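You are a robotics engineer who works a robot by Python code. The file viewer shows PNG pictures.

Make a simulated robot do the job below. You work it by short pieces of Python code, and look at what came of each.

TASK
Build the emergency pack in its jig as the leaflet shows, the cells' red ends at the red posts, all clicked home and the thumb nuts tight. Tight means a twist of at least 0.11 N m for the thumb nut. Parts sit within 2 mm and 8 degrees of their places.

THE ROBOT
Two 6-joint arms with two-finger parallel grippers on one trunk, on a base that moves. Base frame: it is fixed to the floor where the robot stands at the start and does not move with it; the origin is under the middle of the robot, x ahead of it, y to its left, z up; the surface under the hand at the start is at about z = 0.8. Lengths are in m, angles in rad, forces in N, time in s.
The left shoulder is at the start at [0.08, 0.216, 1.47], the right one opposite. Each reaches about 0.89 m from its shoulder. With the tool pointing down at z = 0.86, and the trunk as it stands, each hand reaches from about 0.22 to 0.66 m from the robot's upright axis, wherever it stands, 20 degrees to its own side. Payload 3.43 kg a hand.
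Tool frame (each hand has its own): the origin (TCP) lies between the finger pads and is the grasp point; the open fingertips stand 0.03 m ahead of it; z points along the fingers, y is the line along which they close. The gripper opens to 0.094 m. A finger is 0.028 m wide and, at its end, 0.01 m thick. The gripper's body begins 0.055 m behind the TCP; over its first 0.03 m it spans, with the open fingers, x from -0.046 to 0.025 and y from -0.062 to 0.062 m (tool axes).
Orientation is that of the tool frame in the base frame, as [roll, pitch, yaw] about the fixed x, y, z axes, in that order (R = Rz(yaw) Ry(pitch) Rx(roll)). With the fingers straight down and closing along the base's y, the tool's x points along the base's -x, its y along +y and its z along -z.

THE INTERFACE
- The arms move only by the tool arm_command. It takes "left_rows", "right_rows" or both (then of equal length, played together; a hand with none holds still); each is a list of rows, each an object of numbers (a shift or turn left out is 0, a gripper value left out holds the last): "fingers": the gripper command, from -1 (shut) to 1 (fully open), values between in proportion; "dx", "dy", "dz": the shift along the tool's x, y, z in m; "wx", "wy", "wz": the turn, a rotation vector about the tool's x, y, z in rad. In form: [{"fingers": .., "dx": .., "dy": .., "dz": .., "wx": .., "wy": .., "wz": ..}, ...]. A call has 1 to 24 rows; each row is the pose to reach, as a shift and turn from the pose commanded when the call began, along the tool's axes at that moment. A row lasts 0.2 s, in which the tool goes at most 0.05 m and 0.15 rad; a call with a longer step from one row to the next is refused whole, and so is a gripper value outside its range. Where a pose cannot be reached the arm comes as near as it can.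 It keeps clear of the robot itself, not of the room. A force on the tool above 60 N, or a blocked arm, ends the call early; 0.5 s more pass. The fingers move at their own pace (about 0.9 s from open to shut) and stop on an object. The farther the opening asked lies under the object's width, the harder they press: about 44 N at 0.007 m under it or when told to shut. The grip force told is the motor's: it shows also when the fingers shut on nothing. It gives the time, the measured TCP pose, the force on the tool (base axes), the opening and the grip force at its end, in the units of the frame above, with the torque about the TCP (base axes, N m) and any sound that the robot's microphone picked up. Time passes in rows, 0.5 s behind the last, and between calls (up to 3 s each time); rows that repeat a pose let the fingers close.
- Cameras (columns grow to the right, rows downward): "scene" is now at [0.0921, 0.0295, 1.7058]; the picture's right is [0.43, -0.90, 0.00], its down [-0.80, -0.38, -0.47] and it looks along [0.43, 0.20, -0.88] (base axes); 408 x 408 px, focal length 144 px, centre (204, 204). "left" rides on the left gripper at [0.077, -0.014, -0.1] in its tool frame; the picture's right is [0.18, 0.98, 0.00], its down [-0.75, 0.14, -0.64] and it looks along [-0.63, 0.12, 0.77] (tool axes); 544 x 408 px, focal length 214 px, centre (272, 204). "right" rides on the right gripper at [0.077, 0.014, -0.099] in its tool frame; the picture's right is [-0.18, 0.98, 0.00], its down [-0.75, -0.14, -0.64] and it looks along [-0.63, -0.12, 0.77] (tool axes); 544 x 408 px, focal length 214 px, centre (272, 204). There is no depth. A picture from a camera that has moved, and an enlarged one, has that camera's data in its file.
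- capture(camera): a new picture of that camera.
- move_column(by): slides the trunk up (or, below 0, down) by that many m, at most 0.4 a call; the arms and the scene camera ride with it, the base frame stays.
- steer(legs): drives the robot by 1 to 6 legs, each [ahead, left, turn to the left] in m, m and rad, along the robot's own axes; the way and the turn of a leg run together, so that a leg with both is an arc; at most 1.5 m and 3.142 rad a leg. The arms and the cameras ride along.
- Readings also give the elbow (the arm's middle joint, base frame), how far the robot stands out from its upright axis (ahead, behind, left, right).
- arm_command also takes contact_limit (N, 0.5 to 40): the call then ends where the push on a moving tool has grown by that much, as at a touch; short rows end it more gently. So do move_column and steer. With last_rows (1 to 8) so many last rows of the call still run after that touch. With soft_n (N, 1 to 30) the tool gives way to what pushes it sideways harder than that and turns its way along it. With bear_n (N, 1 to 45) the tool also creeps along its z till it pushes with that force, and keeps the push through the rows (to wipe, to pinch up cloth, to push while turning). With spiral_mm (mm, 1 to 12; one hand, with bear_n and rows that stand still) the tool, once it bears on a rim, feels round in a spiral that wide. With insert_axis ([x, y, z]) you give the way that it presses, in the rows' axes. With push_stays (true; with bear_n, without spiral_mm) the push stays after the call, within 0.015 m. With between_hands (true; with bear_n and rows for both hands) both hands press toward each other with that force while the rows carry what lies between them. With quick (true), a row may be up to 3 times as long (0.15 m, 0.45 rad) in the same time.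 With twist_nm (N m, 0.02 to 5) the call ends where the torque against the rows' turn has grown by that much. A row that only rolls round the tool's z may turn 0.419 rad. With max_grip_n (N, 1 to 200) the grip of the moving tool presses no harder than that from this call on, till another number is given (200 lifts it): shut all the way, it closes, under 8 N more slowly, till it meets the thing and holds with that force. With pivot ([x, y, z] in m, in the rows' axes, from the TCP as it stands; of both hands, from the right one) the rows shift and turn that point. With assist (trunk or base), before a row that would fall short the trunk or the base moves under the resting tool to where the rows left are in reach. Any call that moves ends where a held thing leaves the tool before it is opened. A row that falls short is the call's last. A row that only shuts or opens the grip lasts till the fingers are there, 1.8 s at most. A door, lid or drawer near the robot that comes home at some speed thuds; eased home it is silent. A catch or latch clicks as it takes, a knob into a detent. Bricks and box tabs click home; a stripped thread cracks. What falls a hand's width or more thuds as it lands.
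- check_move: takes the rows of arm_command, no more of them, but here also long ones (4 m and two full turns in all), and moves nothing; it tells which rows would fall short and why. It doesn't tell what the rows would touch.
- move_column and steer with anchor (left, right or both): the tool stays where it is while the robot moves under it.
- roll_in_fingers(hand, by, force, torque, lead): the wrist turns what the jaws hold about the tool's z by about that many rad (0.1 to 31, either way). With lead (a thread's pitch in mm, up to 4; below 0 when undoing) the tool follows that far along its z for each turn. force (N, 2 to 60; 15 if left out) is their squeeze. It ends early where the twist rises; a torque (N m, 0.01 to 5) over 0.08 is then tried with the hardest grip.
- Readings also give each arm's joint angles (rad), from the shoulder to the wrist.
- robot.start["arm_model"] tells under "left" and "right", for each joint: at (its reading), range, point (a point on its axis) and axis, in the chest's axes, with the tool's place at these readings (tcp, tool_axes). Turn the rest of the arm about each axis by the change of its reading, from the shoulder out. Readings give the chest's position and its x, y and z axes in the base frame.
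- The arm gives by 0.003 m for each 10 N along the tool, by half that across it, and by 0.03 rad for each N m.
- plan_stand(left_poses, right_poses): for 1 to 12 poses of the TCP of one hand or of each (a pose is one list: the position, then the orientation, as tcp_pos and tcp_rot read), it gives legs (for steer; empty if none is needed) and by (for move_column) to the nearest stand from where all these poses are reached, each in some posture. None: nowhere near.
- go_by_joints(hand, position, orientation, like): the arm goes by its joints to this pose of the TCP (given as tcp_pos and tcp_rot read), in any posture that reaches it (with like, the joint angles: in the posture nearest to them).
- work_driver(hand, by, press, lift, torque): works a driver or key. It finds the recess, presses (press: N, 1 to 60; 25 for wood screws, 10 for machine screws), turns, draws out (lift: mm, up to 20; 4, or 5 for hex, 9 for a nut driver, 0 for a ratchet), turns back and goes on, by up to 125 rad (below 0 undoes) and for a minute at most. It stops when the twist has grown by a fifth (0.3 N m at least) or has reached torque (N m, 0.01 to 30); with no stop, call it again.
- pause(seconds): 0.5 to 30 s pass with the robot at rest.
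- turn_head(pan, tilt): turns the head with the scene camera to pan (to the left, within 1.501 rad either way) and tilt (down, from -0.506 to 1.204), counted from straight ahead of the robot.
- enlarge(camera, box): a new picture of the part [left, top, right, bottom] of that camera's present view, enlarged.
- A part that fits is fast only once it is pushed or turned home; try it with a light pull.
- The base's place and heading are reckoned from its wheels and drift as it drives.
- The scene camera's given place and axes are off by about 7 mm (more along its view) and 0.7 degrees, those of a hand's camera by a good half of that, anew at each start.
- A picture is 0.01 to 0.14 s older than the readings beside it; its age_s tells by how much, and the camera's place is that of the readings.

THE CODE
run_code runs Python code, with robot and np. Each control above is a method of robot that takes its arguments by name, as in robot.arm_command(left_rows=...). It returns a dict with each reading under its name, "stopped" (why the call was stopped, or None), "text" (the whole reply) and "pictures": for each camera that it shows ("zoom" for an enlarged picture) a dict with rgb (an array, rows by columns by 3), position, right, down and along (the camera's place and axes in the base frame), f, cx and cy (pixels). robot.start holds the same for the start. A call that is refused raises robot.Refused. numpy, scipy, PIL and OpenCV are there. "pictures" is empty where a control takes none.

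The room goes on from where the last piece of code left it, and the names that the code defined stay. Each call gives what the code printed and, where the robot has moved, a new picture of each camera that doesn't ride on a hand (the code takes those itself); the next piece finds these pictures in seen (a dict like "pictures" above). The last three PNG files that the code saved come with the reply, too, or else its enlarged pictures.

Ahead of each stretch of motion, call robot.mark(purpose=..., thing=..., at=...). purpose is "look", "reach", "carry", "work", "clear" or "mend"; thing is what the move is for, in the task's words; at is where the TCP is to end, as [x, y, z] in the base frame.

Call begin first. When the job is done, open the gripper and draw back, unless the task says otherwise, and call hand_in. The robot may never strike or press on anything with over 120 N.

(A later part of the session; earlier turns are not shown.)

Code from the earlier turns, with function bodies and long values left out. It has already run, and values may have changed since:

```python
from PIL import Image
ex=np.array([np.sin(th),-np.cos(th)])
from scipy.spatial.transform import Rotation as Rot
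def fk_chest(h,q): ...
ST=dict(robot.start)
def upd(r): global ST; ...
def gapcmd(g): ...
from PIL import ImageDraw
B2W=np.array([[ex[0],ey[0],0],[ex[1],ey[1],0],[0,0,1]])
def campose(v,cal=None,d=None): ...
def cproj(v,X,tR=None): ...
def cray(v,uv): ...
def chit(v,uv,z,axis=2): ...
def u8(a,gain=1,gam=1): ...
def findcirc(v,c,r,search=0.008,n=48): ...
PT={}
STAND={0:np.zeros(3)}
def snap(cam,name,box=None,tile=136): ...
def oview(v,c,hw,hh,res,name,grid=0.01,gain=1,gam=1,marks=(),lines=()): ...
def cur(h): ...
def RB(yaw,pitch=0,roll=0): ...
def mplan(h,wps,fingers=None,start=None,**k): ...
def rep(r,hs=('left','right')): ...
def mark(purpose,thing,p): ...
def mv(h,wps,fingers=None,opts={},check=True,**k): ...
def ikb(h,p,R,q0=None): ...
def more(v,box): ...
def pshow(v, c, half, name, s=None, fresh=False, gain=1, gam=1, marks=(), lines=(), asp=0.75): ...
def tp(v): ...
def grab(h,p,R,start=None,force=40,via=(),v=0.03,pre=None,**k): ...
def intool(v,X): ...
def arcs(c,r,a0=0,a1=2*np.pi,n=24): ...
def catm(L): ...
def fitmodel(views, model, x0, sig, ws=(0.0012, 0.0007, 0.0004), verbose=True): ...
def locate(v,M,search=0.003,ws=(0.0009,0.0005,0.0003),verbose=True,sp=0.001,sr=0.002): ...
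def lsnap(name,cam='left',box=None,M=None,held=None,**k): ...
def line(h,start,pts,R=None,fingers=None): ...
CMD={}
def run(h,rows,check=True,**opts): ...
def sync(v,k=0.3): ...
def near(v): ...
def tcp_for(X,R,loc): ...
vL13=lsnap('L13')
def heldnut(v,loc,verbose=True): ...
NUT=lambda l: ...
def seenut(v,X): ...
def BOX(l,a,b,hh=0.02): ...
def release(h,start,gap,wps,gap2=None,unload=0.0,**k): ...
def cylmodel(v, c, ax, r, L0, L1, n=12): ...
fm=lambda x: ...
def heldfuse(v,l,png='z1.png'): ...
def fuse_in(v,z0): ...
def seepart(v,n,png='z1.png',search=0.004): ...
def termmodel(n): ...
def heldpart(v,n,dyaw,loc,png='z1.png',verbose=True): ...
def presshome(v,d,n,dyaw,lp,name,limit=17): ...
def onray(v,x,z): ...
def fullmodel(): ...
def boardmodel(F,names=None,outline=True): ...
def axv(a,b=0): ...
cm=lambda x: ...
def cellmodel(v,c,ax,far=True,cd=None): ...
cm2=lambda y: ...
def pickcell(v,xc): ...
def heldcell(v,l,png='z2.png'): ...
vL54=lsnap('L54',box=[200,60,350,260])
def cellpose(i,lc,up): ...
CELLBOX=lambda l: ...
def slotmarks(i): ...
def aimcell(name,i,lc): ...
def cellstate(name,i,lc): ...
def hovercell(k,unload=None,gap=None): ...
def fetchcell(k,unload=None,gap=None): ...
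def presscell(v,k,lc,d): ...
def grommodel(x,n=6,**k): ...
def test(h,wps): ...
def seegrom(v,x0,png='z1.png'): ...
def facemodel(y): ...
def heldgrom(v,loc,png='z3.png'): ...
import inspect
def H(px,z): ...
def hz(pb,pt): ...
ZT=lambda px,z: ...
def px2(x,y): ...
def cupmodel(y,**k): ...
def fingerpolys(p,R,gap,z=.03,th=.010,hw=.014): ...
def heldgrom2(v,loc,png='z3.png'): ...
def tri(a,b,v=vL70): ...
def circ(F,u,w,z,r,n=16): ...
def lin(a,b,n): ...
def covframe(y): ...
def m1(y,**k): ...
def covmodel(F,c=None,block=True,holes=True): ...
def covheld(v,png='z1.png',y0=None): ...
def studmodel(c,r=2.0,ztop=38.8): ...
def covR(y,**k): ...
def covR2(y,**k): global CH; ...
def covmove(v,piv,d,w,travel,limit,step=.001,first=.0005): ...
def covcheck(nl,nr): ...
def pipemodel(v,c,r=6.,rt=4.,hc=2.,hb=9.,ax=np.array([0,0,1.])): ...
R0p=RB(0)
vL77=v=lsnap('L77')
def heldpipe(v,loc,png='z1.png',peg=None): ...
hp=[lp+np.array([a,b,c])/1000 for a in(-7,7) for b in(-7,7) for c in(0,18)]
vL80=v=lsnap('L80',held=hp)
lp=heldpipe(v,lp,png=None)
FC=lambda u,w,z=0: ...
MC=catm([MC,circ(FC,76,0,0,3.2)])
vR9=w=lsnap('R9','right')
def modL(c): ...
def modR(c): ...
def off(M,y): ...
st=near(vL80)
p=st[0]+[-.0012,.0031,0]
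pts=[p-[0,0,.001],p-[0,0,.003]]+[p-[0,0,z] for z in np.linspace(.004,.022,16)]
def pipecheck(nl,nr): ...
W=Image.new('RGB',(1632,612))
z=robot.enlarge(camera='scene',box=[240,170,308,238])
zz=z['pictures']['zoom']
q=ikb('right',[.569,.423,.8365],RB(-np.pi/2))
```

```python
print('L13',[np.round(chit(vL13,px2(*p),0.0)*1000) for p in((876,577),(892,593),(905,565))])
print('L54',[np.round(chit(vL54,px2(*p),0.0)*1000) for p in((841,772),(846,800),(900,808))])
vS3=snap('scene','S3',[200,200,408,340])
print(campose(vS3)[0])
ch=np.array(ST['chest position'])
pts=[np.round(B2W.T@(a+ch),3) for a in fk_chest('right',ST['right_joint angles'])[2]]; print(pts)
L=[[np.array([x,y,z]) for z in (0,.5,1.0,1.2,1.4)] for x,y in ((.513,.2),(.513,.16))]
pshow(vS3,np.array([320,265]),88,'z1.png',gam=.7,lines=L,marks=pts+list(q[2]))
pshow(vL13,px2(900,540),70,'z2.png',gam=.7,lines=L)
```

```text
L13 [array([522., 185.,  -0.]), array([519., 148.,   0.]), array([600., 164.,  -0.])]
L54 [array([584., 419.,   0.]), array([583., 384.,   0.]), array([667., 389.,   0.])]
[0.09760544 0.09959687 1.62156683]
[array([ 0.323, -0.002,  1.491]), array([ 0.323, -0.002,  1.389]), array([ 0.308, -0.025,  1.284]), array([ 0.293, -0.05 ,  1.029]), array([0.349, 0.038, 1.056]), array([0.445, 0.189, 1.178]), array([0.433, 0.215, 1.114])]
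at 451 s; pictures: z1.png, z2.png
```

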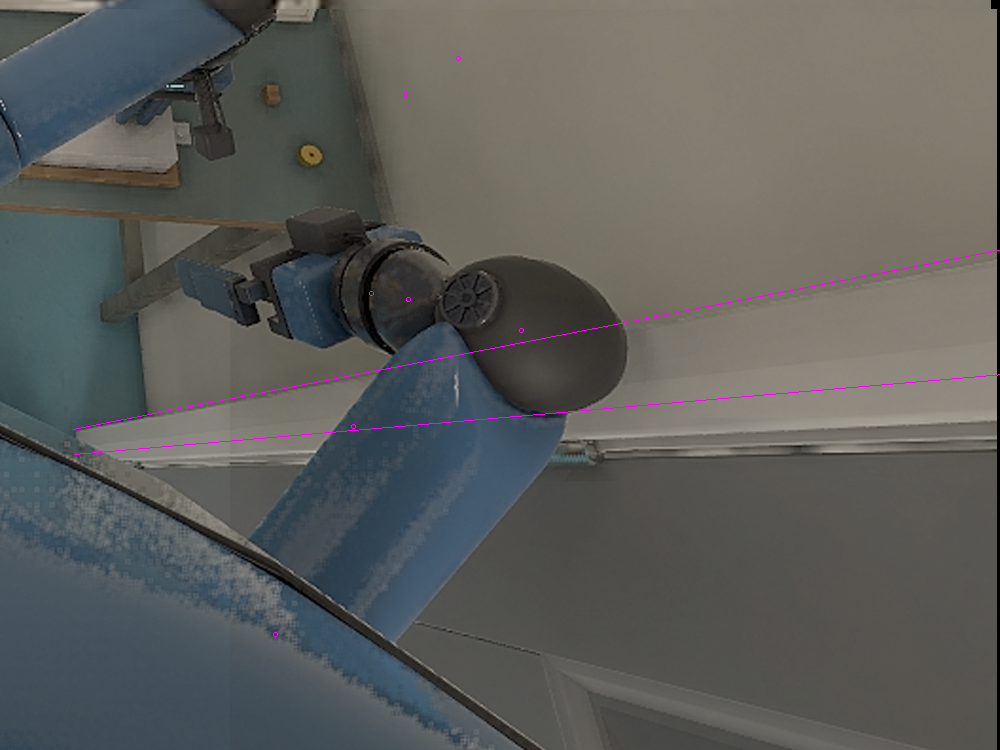

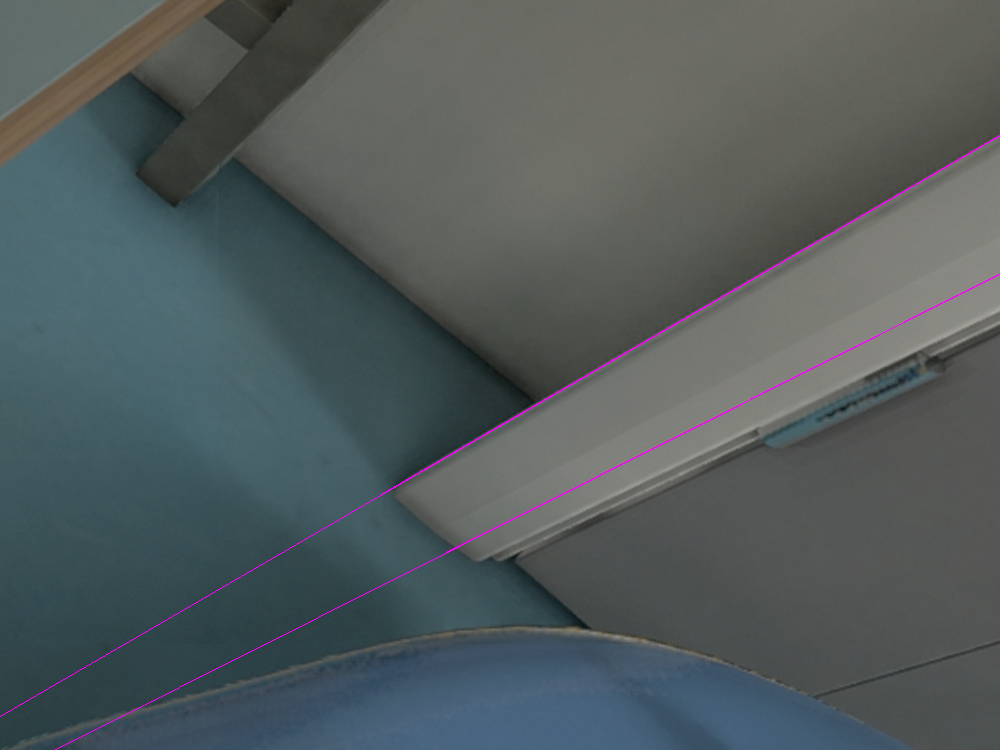

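```python
print('earlier nut grips',globals().get('ln'),globals().get('pv'))
st=CMD['left']; p0,R0=st
NL=np.array([-.6250,.5510,.8131]); D=0.14
mark('clear','green light pipe',p0+[0,0,.035])
r=release('left',st,0.019,[(p0+[0,0,.035],R0)],v=0.022)
mark('reach','thumb nut',NL+[0,.011,.0215])
r=mv('left',[([.2,.50,.915],R0p),([-.1,.55,.91],R0p),([NL[0]+D,.560,.89],R0p)],fingers=gapcmd(.027),start=CMD['left'],v=0.048)
r=upd(robot.steer(legs=[[-D*ex[0],-D*ex[1],0]])); rep(r,('left','right')); print([l for l in r['text'].split('\n') if 'heading' in l])
CUR=4; STAND[4]=STAND[1].copy()
CMD['left']=(cur('left')[0],CMD['left'][1]); CMD['right']=cur('right')
NR=np.array([.5688,.4232,.8131]); RN=RB(-np.pi/2)
mark('reach','thumb nut',NR+[0,0,.0215])
rows=mplan('right',[([.36,.35,.945],RB(-.45,.1)),([.50,.41,.915],RB(-1.4)),(NR+[-.004,0,.075],RN),(NR+[-.002,0,.055],RN)],gapcmd(.032),start=CMD['right'],v=.04,w=.135,blend=.015)
print(len(rows),robot.check_move(right_rows=rows)['text'])
vL82=v=lsnap('L82'); more(v,[227,90,317,158])
oview(v,np.array([-.625,.545,.8131]),.06,.04,.00012,'z1.png',gam=.7)
vR10=w=lsnap('R10','right')
Image.fromarray(w['full']['rgb'][::-1,::-1]).resize((1088,816),Image.LANCZOS).save('z2.png')
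```

```text
earlier nut grips [0.00652912 0.00022069 0.02555449] None
t=452.5 stopped=None chest=1.389
 left b=[372.5 445.  909.7] yaw=-0.0066 tilt=[ 0.0011 -0.0037] F=[-0.  -0.1 -0.8] T=[ 0.    0.01 -0.02] gap=18.7 gf=0.0
t=457.0 stopped=None chest=1.389
 left b=[-487.3  556.3  889.1] yaw=0.0028 tilt=[0.0002 0.0035] F=[-0.8 -0.   0.8] T=[-0.01  0.01 -0.03] gap=26.8 gf=0.2
t=459.2 stopped=None chest=1.389
 left b=[-630.7  556.8  888.2] yaw=0.0036 tilt=[-0.0012  0.0042] F=[-0.7 -0.6 -0.2] T=[ 0.02 -0.02 -0.01] gap=26.8 gf=0.0
 right b=[270.9 267.3 989.5] yaw=0.3994 tilt=[-0.1603  0.3717] F=[-0.3 -0.6  0.6] T=[-0.05 -0.04 -0.01] gap=93.9 gf=0.1
['robot x, y, heading: [-0.0183, 0.0419, 0.001]']
18 every row is in reach
z1.png L82 x0=-685.0 y0=585.0 mm, 0.120 mm/px, z=813.1 cam [-616.6  475.9  986.1]
at 459 s; pictures: scene, z1.png, z2.png
```

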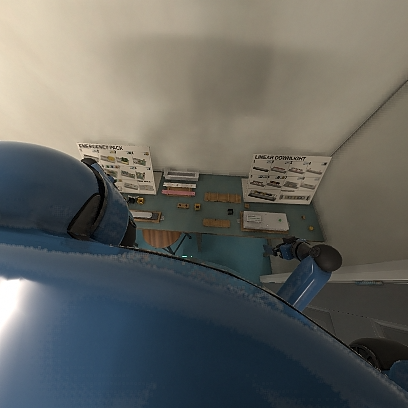

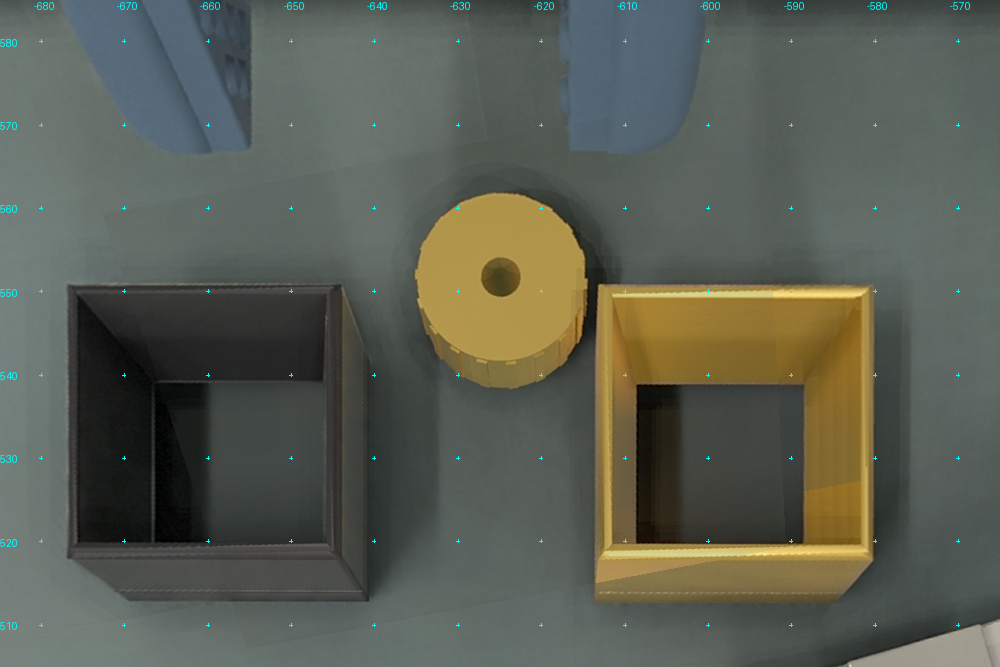

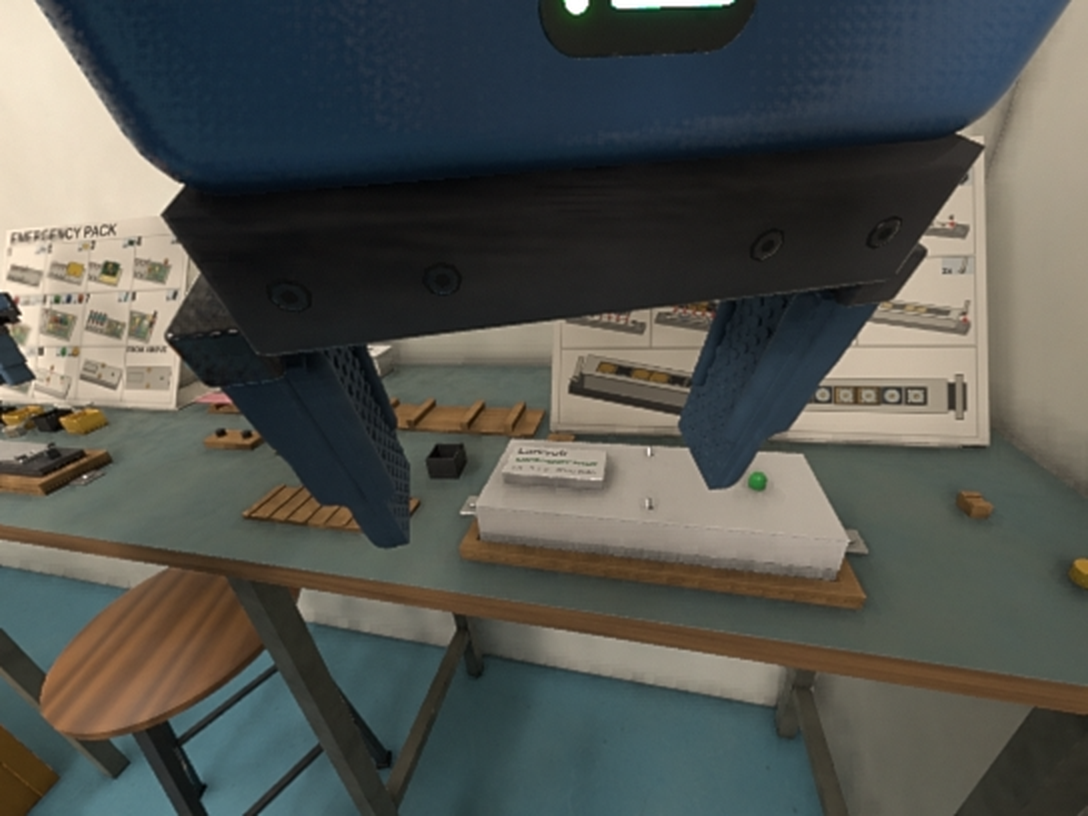

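```python
v=vL82
n=seenut(v,NL); 
k1=fitmodel([v],cupmodel,[-657.9,530.5,823.6,0,15.48],[2,2,1,2,.02],ws=(.0015,.0006,.0003))
k2=fitmodel([v],cupmodel,[-597.9,530.5,823.6,0,15.48],[2,2,1,2,.02],ws=(.0015,.0006,.0003))
back=max(k1[1],k2[1])+15.48; print('nut',n*1000,'cups back',back,'tcp',tp(v)[0]*1000)
gn=np.array([n[0],(back+2.0+14)/1000,n[2]+.0215]); print(gn*1000,'offset',gn[1]*1000-n[1]*1000)
st=near(v)
r=mv('left',[(np.array([gn[0],gn[1],.868]),R0p),(np.array([gn[0],gn[1],.858]),R0p)],start=st,v=.012,blend=.003)
vL83=v=lsnap('L83'); more(v,[227,100,317,168])
n2=seenut(v,n)
k1=fitmodel([v],cupmodel,k1,[2,2,1,2,.02],ws=(.0015,.0006,.0003)); k2=fitmodel([v],cupmodel,k2,[2,2,1,2,.02],ws=(.0015,.0006,.0003))
p,R=tp(v); print('tcp',p*1000,'nut',n2*1000,'finger front - cups back',p[1]*1000-14-max(k1[1],k2[1])-15.48,'nut in tool',intool(v,n2)*1000)
pshow(v,cproj(v,n2),80,'z1.png',gam=.7,lines=fingerpolys(p,R,.0268))
```

```text
fit [-624.905, 552.035, 812.523] [('L82', 76, '0.02')]
fit [-657.805, 530.872, 823.228, 0.008, 15.478] [('L82', 40, '0.03')]
fit [-597.742, 531.043, 823.07, -0.093, 15.478] [('L82', 36, '0.03')]
nut [-624.90478942  552.03456046  812.52323819] cups back 546.5228601769438 tcp [-630.66634114  556.76051902  888.23862708]
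[-624.90478942  562.52286018  834.02323819] offset 10.488299712294861
t=460.5 stopped=None chest=1.389
 left b=[-623.   563.7  858.4] yaw=0.0052 tilt=[-0.003   0.0025] F=[-0.1  0.3  0.3] T=[-0.03  0.    0.04] gap=26.8 gf=0.1
fit [-624.67, 553.417, 812.302] [('L83', 76, '0.02')]
fit [-657.371, 532.077, 823.366, 0.086, 15.479] [('L83', 40, '0.01')]
fit [-597.411, 532.291, 821.78, 2.359, 15.473] [('L83', 38, '0.05')]
tcp [-622.98300669  563.69703628  858.43960203] nut [-624.66980088  553.41703626  812.30248068] finger front - cups back 1.9261151995442738 nut in tool [10.38944993  1.60387018 46.11555672]
at 460 s; pictures: scene, z1.png
```

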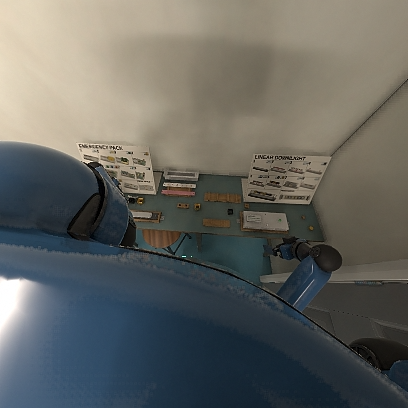

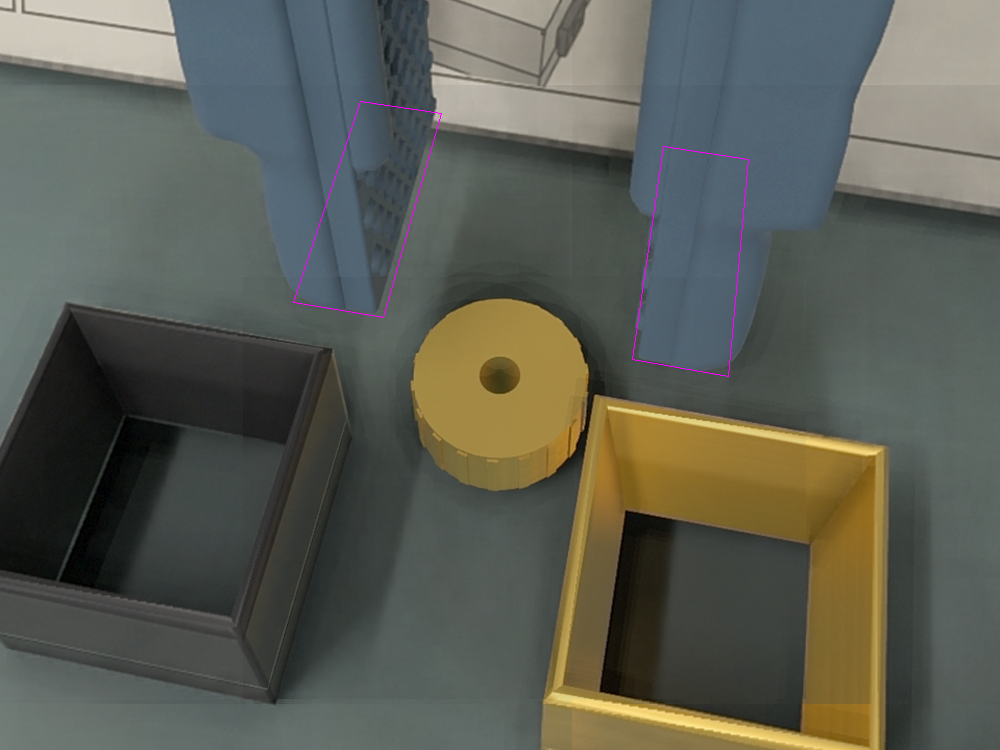

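```python
p,R=tp(vL83)
gn=np.array([n2[0],p[1]+.0002,n2[2]+.0218])
mark('reach','thumb nut',gn)
r=grab('left',gn,R0p,start=near(vL83),force=25,via=[(gn+[0,0,.02],R0p)],v=.011,blend=.002)
vL84=v=lsnap('L84'); more(v,[227,100,317,168])
ln,P=heldnut(v,[.0105,0,.0218]); print(ln*1000)
k3=fitmodel([v],cupmodel,k1,[2,2,1,2,.02],ws=(.0015,.0006,.0003))
pshow(v,cproj(v,n2),80,'z1.png',gam=.7,marks=P)
```

```text
t=462.6 stopped=None chest=1.389
 left b=[-624.7  563.6  834.2] yaw=0.0037 tilt=[-0.      0.0021] F=[-0.9  0.5  0. ] T=[-0.    0.02  0.  ] gap=19.0 gf=21.1
fit [10.811, 0.221, 21.797, 0.793, 0.196] [('L84', 58, '0.02')]
[10.81068576  0.22145546 21.79651506]
fit [-656.518, 533.33, 823.163, -0.17, 15.478] [('L84', 27, '0.02')]
at 463 s; pictures: scene, z1.png
```

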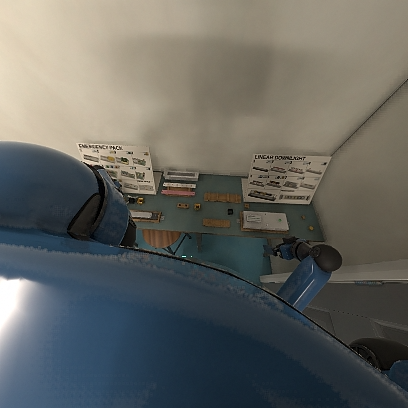

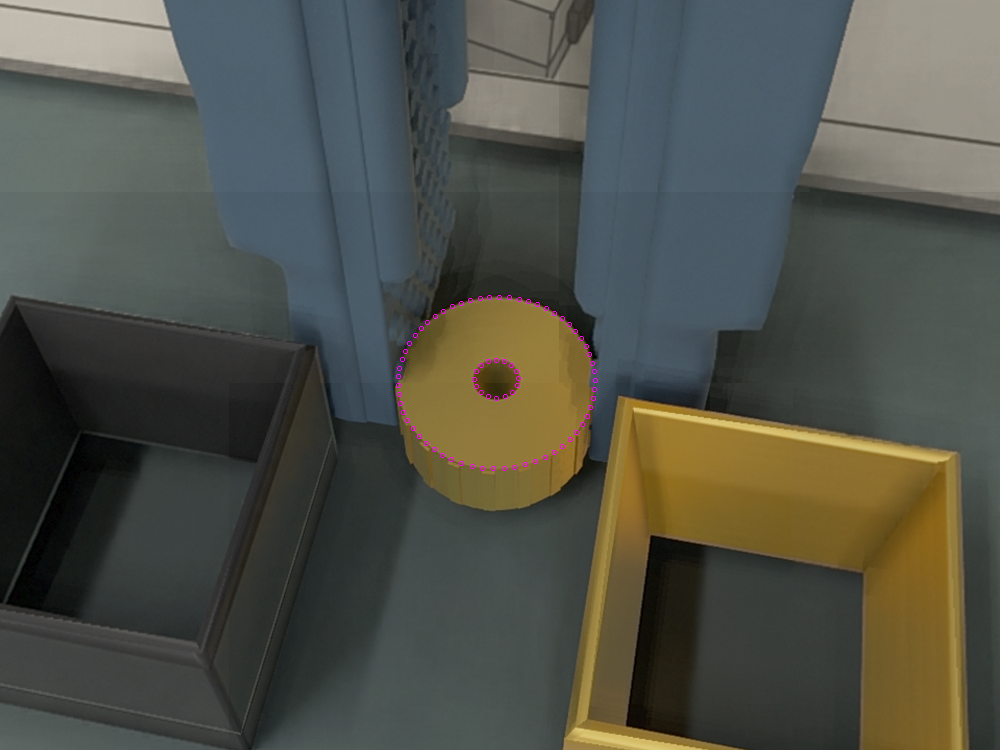

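```python
STUD={}
for nm,s in (('f',-1),('b',1)):
    def sm(vv,y): return cylmodel(vv,FC(y[0],s*34+y[1],0),[0,0,1],.00195,.0025,.0065,8)
    obs=[]
    for vv in (vL80,vR9):
        yy=fitmodel([vv],lambda y,**k:sm(vv,y),[0,0],[1,1],ws=(.0008,.0004),verbose=False); t=campose(vv)[0][:2]; c=FC(yy[0],s*34+yy[1],0)[:2]; d=(c-t)/np.linalg.norm(c-t); obs.append((np.array([-d[1],d[0]]),c))
    A_=np.array([o[0] for o in obs]+[[0,.3]]); b_=np.array([o[0]@o[1] for o in obs]+[.3*FC(0,s*34,0)[1]]); c=np.linalg.lstsq(A_,b_,rcond=None)[0]
    STUD[nm]=np.r_[c,FC(0,0,0)[2]]; print(nm,(STUD[nm]-FC(0,s*34,0))*1000)
def run2(rl,rr,**opts):
    n=max(len(rl),len(rr)); strip=lambda a:{k:x for k,x in a.items() if k!='fingers'}
    rl=rl+[strip(rl[-1])]*(n-len(rl)); rr=rr+[strip(rr[-1])]*(n-len(rr))
    c=robot.check_move(left_rows=rl,right_rows=rr)['text']
    if not c.startswith('every row is in reach'): print(c); raise RuntimeError('reach')
    r=upd(robot.arm_command(left_rows=rl,right_rows=rr,**opts)); rep(r,('left','right'))
    for h,l in (('left',rl[-1]),('right',rr[-1])):
        p0,R0=CMD[h]
        CMD[h]=(p0+R0@np.array([l.get(k,0) for k in('dx','dy','dz')]),R0@Rot.from_rotvec([l.get(k,0) for k in('wx','wy','wz')]).as_matrix()) if r['stopped'] is None else cur(h)
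    return r
mark('carry','thumb nut',tcp_for(STUD['f']+[0,0,.015],R0p,ln))
p0,R0=CMD['left']
r=mv('left',[(p0+[0,.001,.012],R0),(p0+[0,.001,.035],R0)],start=CMD['left'],v=.018,blend=.002)
p0,R0=CMD['left']
hv=tcp_for(STUD['f']+[0,0,.008+.008+.012],R0p,ln); print(hv)
rl=mplan('left',[(p0+[.03,-.005,.03],R0p),([-.23,.555,.905],R0p),([.10,.48,.915],R0p),(hv+[0,0,.02],R0p),(hv,R0p)],start=CMD['left'],v=.048,blend=.015)
rr=mplan('right',[([.36,.35,.945],RB(-.45,.1)),([.50,.41,.915],RB(-1.4)),(NR+[-.006,0,.075],RN),(NR+[-.004,0,.055],RN)],gapcmd(.032),start=CMD['right'],v=.04,w=.135,blend=.015)
print(len(rl),len(rr))
r=run2(rl,rr)
vL85=v=lsnap('L85',M=MC,held=NUT(ln),search=.005); sync(v)
ln,P=heldnut(v,ln); p,R=tp(v); print('nut top - stud foot',(p+R@ln-STUD['f'])*1000)
pshow(v,cproj(v,FC(10,-10,0)),200,'z1.png',gam=.8,marks=np.r_[MC[0],[STUD['b'],STUD['b']+[0,0,.008]]])
vR11=w=lsnap('R11','right'); 
Image.fromarray(w['full']['rgb'][::-1,::-1]).resize((1088,816),Image.LANCZOS).save('z2.png')
```

```text
f [-0.39992085  0.2056811   0.        ]
b [-0.21247855  0.08913763  0.        ]
t=463.4 stopped=None chest=1.389
 left b=[-624.4  564.1  869.6] yaw=0.0018 tilt=[-0.0014  0.0031] F=[-0.4 -0.4  0.2] T=[ 0.01 -0.01 -0.02] gap=19.0 gf=22.0
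[0.29738773 0.4202915  0.89444578]
22 18
t=468.3 stopped=None chest=1.389
 left b=[299.4 422.6 894.9] yaw=0.0043 tilt=[-0.0004  0.0031] F=[-0.9 -0.4 -0.1] T=[ 0.02 -0.01  0.02] gap=19.0 gf=22.0
 right b=[566.2 423.1 869.3] yaw=-1.5709 tilt=[-0.0025 -0.0037] F=[0.  0.4 0.5] T=[-0.03 -0.01 -0.01] gap=32.6 gf=0.0
locate L85 [ 0.2 -3.6 -0.8  0.9  0.8 -4.3] n 130/135 med 0.03 in.15 0.87 tcp [299.94 419.16 894.27] yaw 0.0000 tilt [-0.0012  0.004 ]
  actual-cmd [ 2.55 -1.13 -0.18] [4.  1.2 0. ]
fit [10.371, 0.277, 22.434, 0.348, 0.974] [('L85', 58, '0.03')]
nut top - stud foot [ 2.47207239 -0.60152504 27.1470672 ]
at 468 s; pictures: scene, z1.png, z2.png
```

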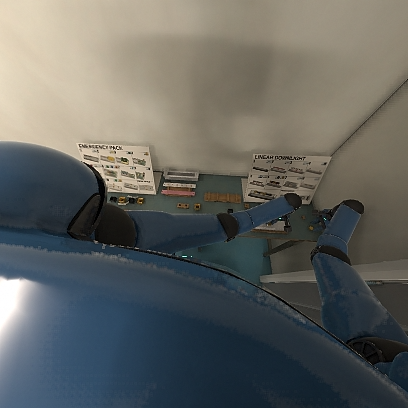

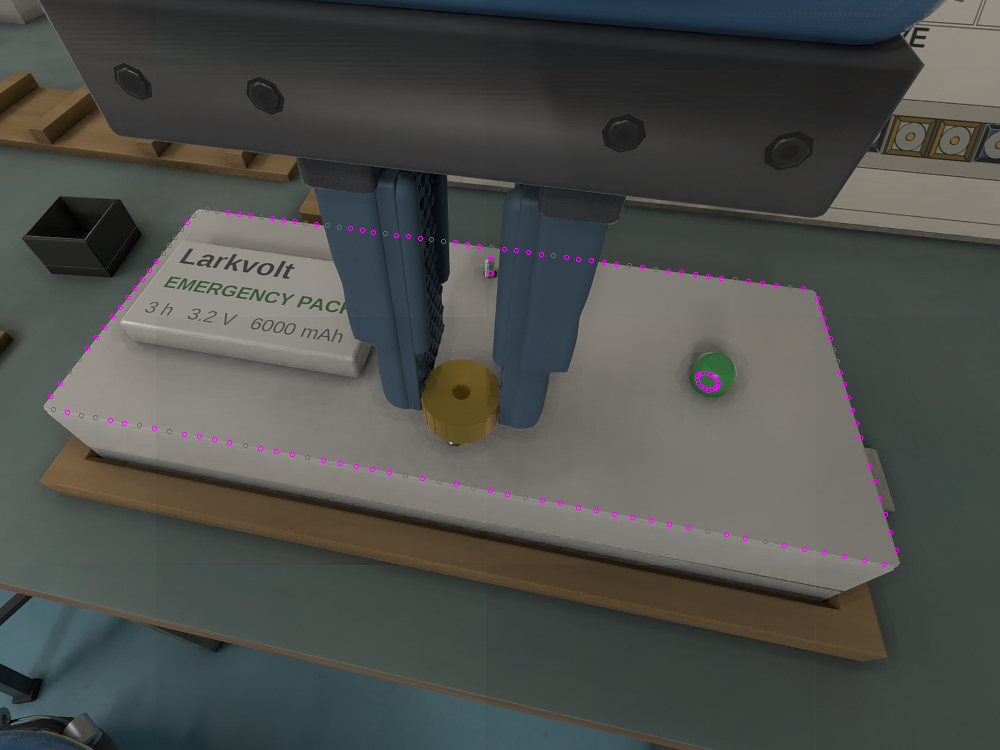

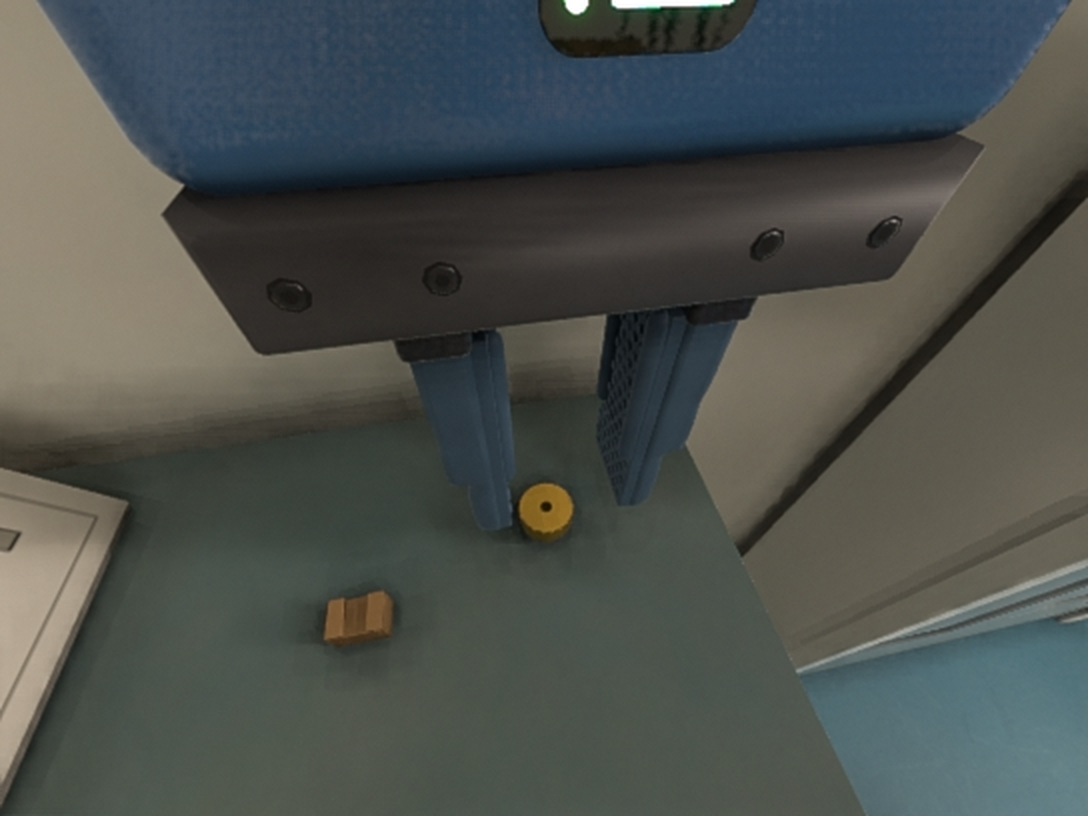

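```python
mark('work','thumb nut',tcp_for(STUD['f']+[0,0,.012],R0p,ln))
st=near(vL85); p=st[0]+[-.00245,.0008,0]
pts=[p-[0,0,.001],p-[0,0,.003]]+[p-[0,0,z] for z in np.linspace(.004,.018,13)]
r=run('left',line('left',st,pts),contact_limit=4)
vL86=v=lsnap('L86',M=MC,held=NUT(ln)); 
ln,P=heldnut(v,ln); p,R=tp(v); print('nut top - stud foot',(p+R@ln-STUD['f'])*1000)
pshow(v,cproj(v,p+R@ln),50,'z1.png',gam=.8,fresh=True)
more(vR11,[227,115,317,183]); nr=seenut(vR11,NR); print(intool(vR11,nr)*1000,tp(vR11)[0]*1000)
pshow(vR11,cproj(vR11,nr),40,'z2.png',gam=.8,marks=arcs(nr,.0101,n=30)[0])
```

```text
t=470.4 stopped=stopped in row 8 (left hand): the force on the tool changed by as much as was asked; the commanded pose now lies on the row's line, as far along as the tool got chest=1.389
 left b=[298.  423.7 886.7] yaw=0.0018 tilt=[-0.0006  0.0017] F=[-0.2 -0.6  0.5] T=[-0.01 -0.03 -0.01] gap=19.0 gf=21.6
  >> stopped in row 8 (left hand): the force on the tool changed by as much as was asked; the commanded pose now lies on the row's line, as far along as the tool got
  (CMD reset)
locate L86 [ 0.  -2.5  0.3  0.7  1.3 -2.4] n 129/135 med 0.03 in.15 0.92 tcp [298.04 421.39 887.14] yaw -0.0007 tilt [-0.0018  0.0024]
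fit [10.343, 0.256, 22.437, 0.57, 0.455] [('L86', 58, '0.03')]
nut top - stud foot [ 0.5740601   1.61788233 20.03407663]
fit [569.347, 425.833, 813.807] [('R11', 73, '0.01')]
[-3.31720085  2.89125877 55.43702433] [566.16677575 423.14506486 869.261935  ]
at 470 s; pictures: scene, z1.png, z2.png
```

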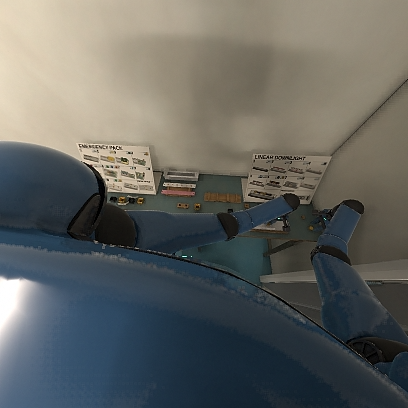

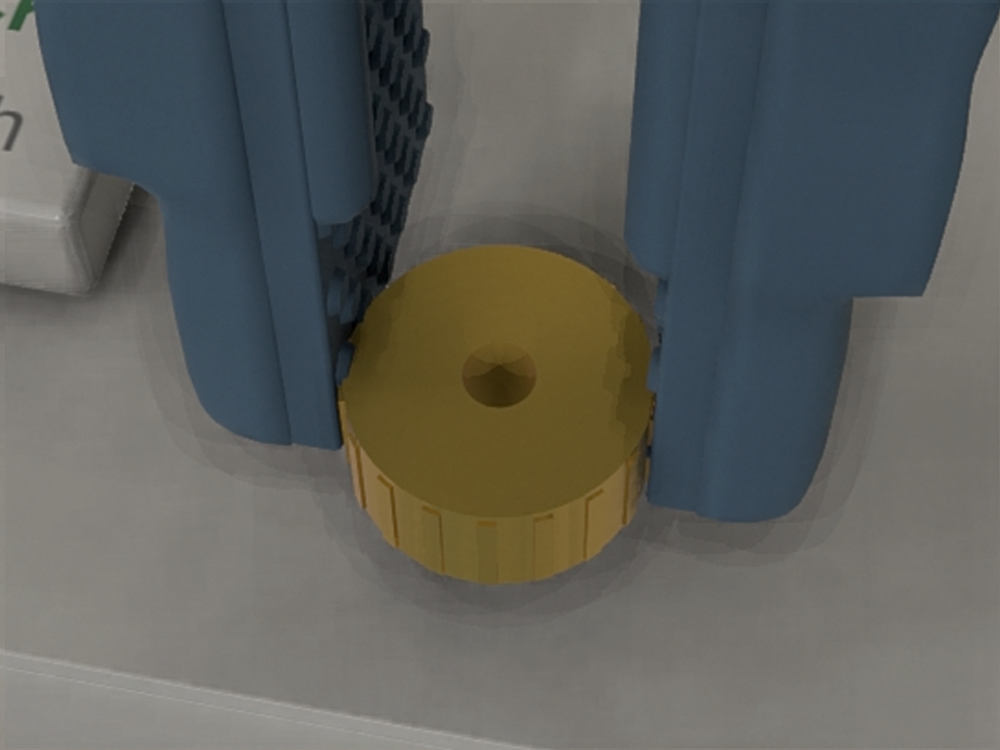

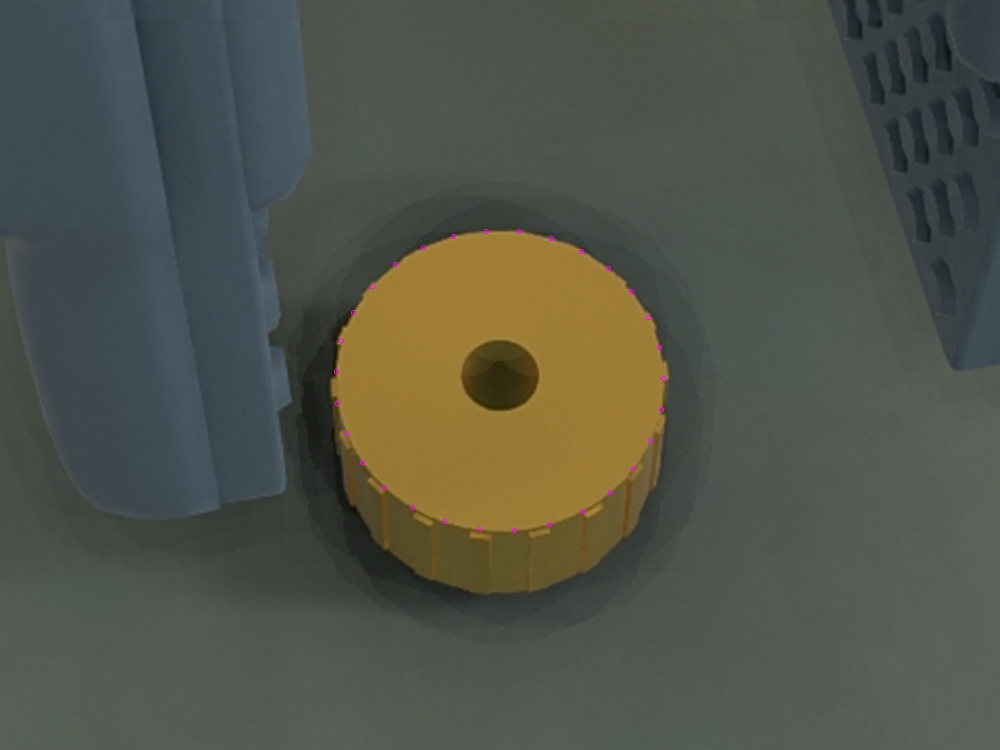

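```python
st=near(vL86); p=st[0]+[-.00055,-.0015,0]
pts=[p+[0,0,.0004],p+[0,0,.0004]]+[p-[0,0,z] for z in np.linspace(.0008,.011,11)]
r=run('left',line('left',st,pts),contact_limit=4)
vL87=v=lsnap('L87',M=MC,held=NUT(ln)); 
ln,P=heldnut(v,ln); p,R=tp(v); print('nut top - stud foot',(p+R@ln-STUD['f'])*1000)
pshow(v,cproj(v,p+R@ln),50,'z1.png',gam=.8,fresh=True)
```

```text
t=473.2 stopped=stopped in row 11 (left hand): the force on the tool changed by as much as was asked; the commanded pose now lies on the row's line, as far along as the tool got chest=1.389
 left b=[297.2 423.5 882.9] yaw=0.0021 tilt=[-0.0022  0.0031] F=[-1.3  0.6  1.4] T=[0.01 0.02 0.02] gap=19.0 gf=21.2
  >> stopped in row 11 (left hand): the force on the tool changed by as much as was asked; the commanded pose now lies on the row's line, as far along as the tool got
  (CMD reset)
locate L87 [-0.5 -3.4 -1.3 -0.1 -0.1 -1.9] n 123/128 med 0.03 in.15 0.91 tcp [296.88 420.05 881.55] yaw 0.0003 tilt [-0.0021  0.0031]
fit [10.341, 0.262, 22.445, 0.175, 0.028] [('L87', 58, '0.02')]
nut top - stud foot [-0.59421371  0.29721418 14.42367261]
at 473 s; pictures: scene, z1.png
```

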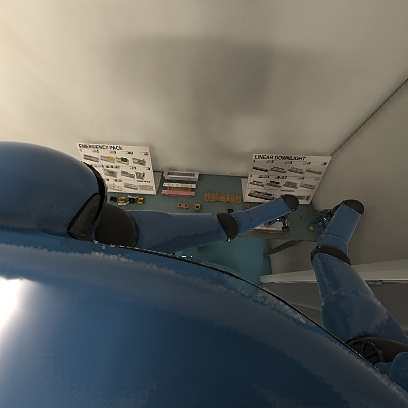

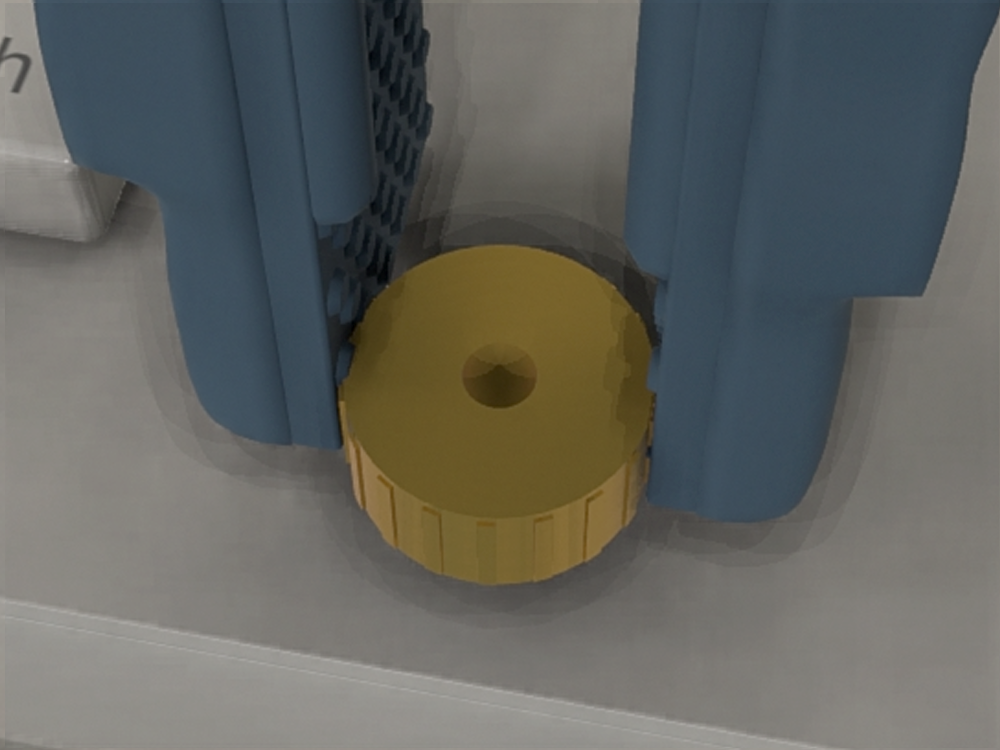

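```python
p,R=tp(vL87); st=near(vL87)
c=np.r_[STUD['f'][:2]+[-.0002,.0002],p[2]-.0003]
rows=[dict(fingers=gapcmd(.026))]+line('left',st,[p+(c-p)*a for a in(.45,.85,1,1)])
r=run('left',rows)
vL88=v=lsnap('L88',M=MC,held=NUT(np.array([0,0,.0222]))); n=seenut(v,STUD['f']+[0,0,.0146]); print('nut in tool',intool(v,n)*1000,(n-STUD['f'])*1000)
pshow(v,cproj(v,n),50,'z1.png',gam=.8,fresh=True)
```

```text
t=474.7 stopped=None chest=1.389
 left b=[296.6 413.9 880.9] yaw=0.0044 tilt=[-0.0032  0.0024] F=[ 0.   0.  -0.3] T=[ 0.01 -0.   -0.02] gap=26.1 gf=0.0
locate L88 [-0.3 -3.9 -0.2 -0.3 -0.9 -4.1] n 121/125 med 0.03 in.15 0.90 tcp [296.69 410.07 880.69] yaw 0.0004 tilt [-0.0023  0.0021]
fit [296.474, 409.743, 859.249] []
nut in tool [ 0.36762325  0.16723795 21.44266589] [-0.69211612  0.26230116 14.6       ]
at 475 s; pictures: scene, z1.png
```

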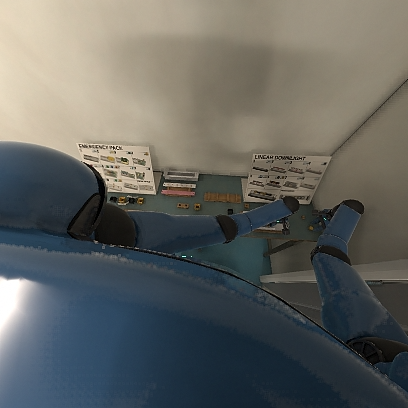

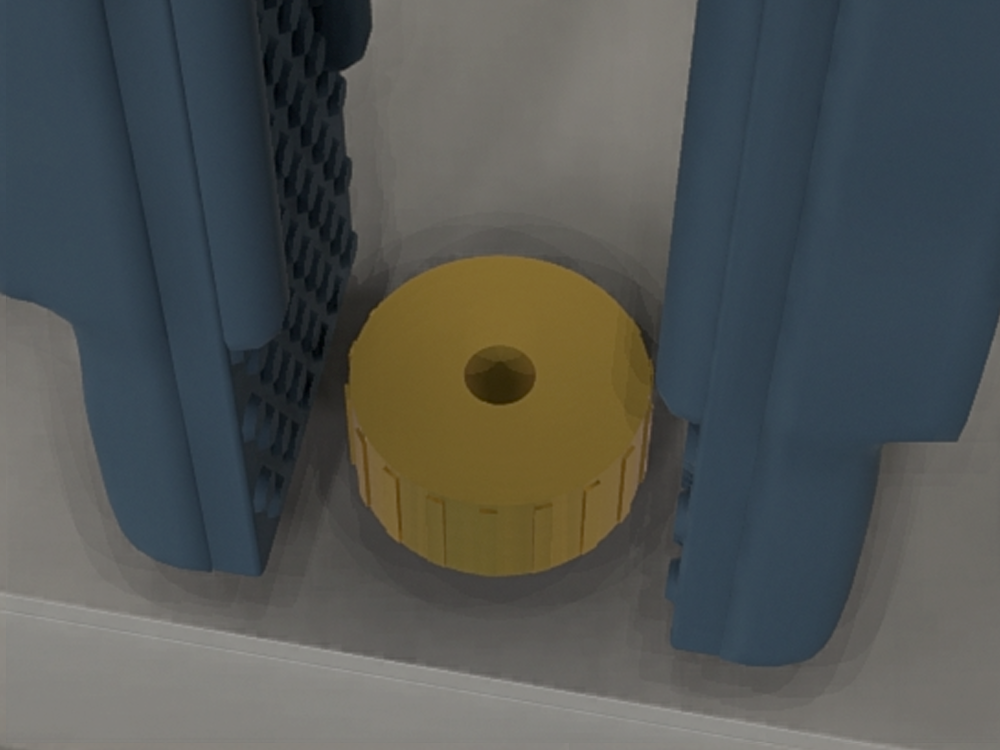

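```python
r=upd(robot.roll_in_fingers(hand='left',by=31,force=15,torque=0.16,lead=0.62)); print(r['text'][-900:]); rep(r,('left',))
CMD['left']=cur('left')
def nutlook(name,h,stud,z,png='z1.png'):
    v=lsnap(name,h,M=MC,held=NUT(np.array([0,0,.0215])),search=.004); more(v,[227,115,317,183])
    m=v.pop('mask'); c=stud+[0,0,z]; o=findcirc(v,c,.0023,.004)
    def mk(uv):
        Q=np.array([intool(v,chit(v,a,c[2])) for a in uv]); return np.abs(Q[:,1])>.0088
    v['mask']=mk
    x=fitmodel([v],lambda x:catm([arcs(np.array(x)/1000,.0101,n=60),arcs(np.array(x)/1000,.00235,n=16)]),list(o['X']*1000),[1,1,1],ws=(.0008,.0004,.0003))/1000
    v['mask']=m; t,d=cray(v,cproj(v,x)); s=((stud-t)[:2]@d[:2])/(d[:2]@d[:2])
    print('nut - stud foot',np.round((x-stud)*1000,2),'top if on axis %.2f'%((t[2]+s*d[2]-stud[2])*1000),'in tool',np.round(intool(v,x)*1000,2))
    pshow(v,cproj(v,x),50,png,gam=.8); return v,x
vL89,n=nutlook('L89','left',STUD['f'],.0122)
```

```text
e: [0.3, -0.7, 0.2]
left_mean force: [-0.67, -0.23, -0.74]
left_torque: [0.0, -0.04, 0.02]
left_finger_gap: 0.0314
left_gripper_force: 0.0
left_joint angles: [-0.74, 0.693, 0.0, 0.838, 0.003, -1.529, -2.576]
left_elbow: [0.2565, 0.0842, 1.1347]
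right_tcp_pos: [0.597, -0.3759, 0.868]
right_tcp_rot: [-3.14, -0.004, 1.939]
right_force: [-0.1, -0.4, 0.0]
right_mean force: [0.09, -0.27, 0.12]
right_torque: [0.02, -0.02, 0.04]
right_finger_gap: 0.0326
right_gripper_force: 0.1
right_joint angles: [0.368, 0.677, 0.0, 0.834, 0.0, -1.515, 0.836]
right_elbow: [0.306, -0.2636, 1.1296]
trunk travel left (down, up): [-0.72, 0.12]
robot x, y, heading: [-0.0182, 0.0416, 0.001]
stands out: [0.666, 0.347, 0.339, 0.47]
chest position: [-0.0137, 0.0458, 1.389]
chest axes: [[1.0, -0.0003, -0.0003], [0.0003, 1.0, 0.0001], [0.0003, -0.0001, 1.0]]
head pan, tilt: [0.443, 1.079]
fingers rolled: 19.373
strokes: 7
t=533.6 stopped=None chest=1.389
 left b=[296.4 411.7 878.7] yaw=2.6030 tilt=[ 0.0027 -0.0017] F=[0.8 0.  0.2] T=[ 0.04 -0.01  0.02] gap=31.4 gf=0.0
  >> fingers rolled: 19.373 | strokes: 7
locate L89 [ 0.5 -2.5  0.1 -0.7 -0.1 -5.2] n 106/116 med 0.01 in.15 0.88 tcp [296.49 409.31 878.94] yaw 2.5979 tilt [ 0.0028 -0.0023]
fit [296.357, 408.609, 857.245] [('L89', 56, '0.01')]
nut - stud foot [-0.81 -0.87 12.6 ] top if on axis 14.20 in tool [-0.66  0.17 21.7 ]
at 534 s; pictures: scene, z1.png
```

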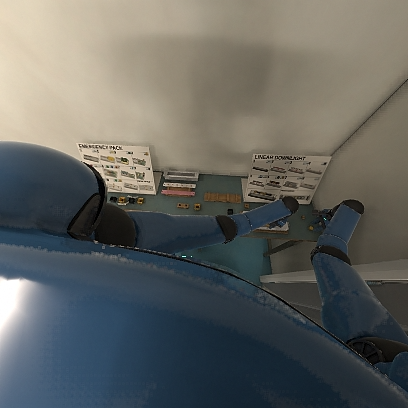

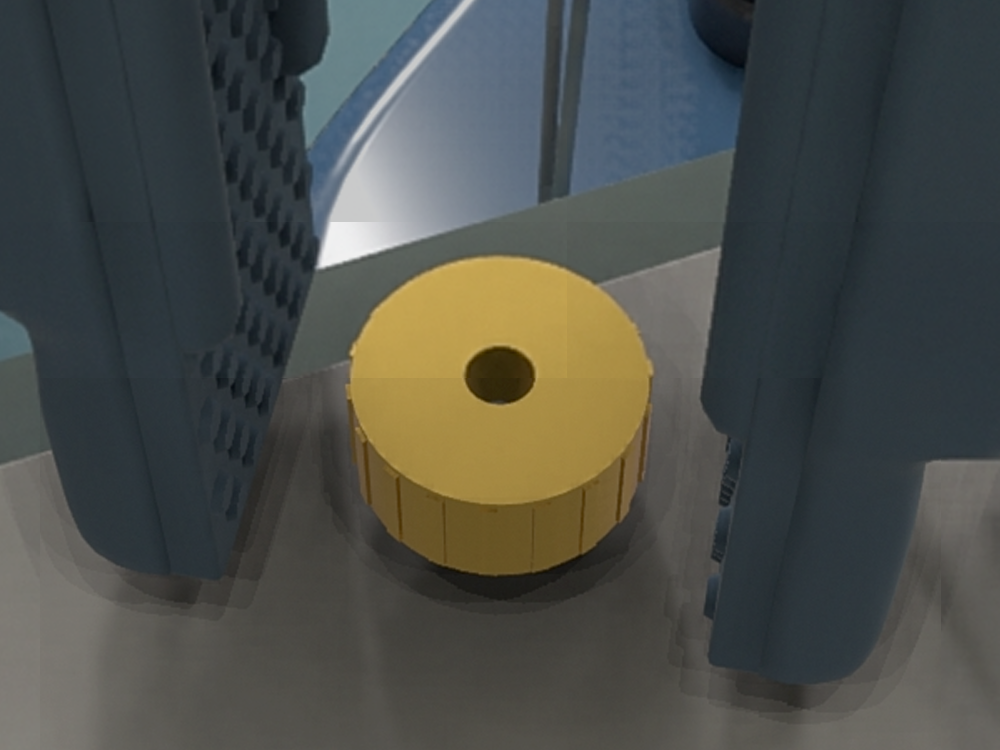

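```python
print(r['text'][:200])
r=upd(robot.roll_in_fingers(hand='left',by=20,force=15,torque=0.16,lead=0.62)); rep(r,('left',)); print(r['text'][:150],'...',r['text'][-300:])
CMD['left']=cur('left')
vL90,n=nutlook('L90','left',STUD['f'],.0122)
```

```text
t: 533.6
left_tcp_pos: [0.4912, -0.1283, 0.878]
left_tcp_rot: [3.139, 0.001, -0.175]
left_force: [0.3, -0.7, 0.2]
left_mean force: [-0.67, -0.23, -0.74]
left_torque: [0.0, -0.04, 0.02]
left_finger_gap
t=579.4 stopped=the twist at the wrist rose to the torque asked for chest=1.389
 left b=[296.5 411.4 877.3] yaw=-1.3967 tilt=[-0.0007 -0.0018] F=[ 0.6  0.7 -0.5] T=[-0.    0.02  0.01] gap=30.6 gf=0.0
  >> fingers rolled: 7.086 | strokes: 5 | stopped: the twist at the wrist rose to the torque asked for
t: 579.4
left_tcp_pos: [0.4908, -0.1284, 0.8777]
left_tcp_rot: [-3.141, 0.002, 2.109]
left_force: [0.9, -0.3, -0.5]
left_mean force: [-0.02, 0.04, 0.1 ... 6, 0.001]
stands out: [0.667, 0.347, 0.339, 0.47]
chest position: [-0.0136, 0.0458, 1.389]
chest axes: [[1.0, -0.0003, -0.0003], [0.0003, 1.0, 0.0002], [0.0003, -0.0002, 1.0]]
head pan, tilt: [0.443, 1.079]
fingers rolled: 7.086
strokes: 5
stopped: the twist at the wrist rose to the torque asked for
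locate L90 [ 0.   1.2 -3.2 -0.2  1.   0.7] n 47/52 med 0.01 in.15 0.90 tcp [296.35 412.6  874.06] yaw -1.3961 tilt [-0.0017 -0.002 ]
fit [296.514, 412.622, 852.673] [('L90', 59, '0.02')]
nut - stud foot [-0.65  3.14  8.02] top if on axis 8.66 in tool [-0.21  0.03 21.39]
at 579 s; pictures: scene, z1.png
```

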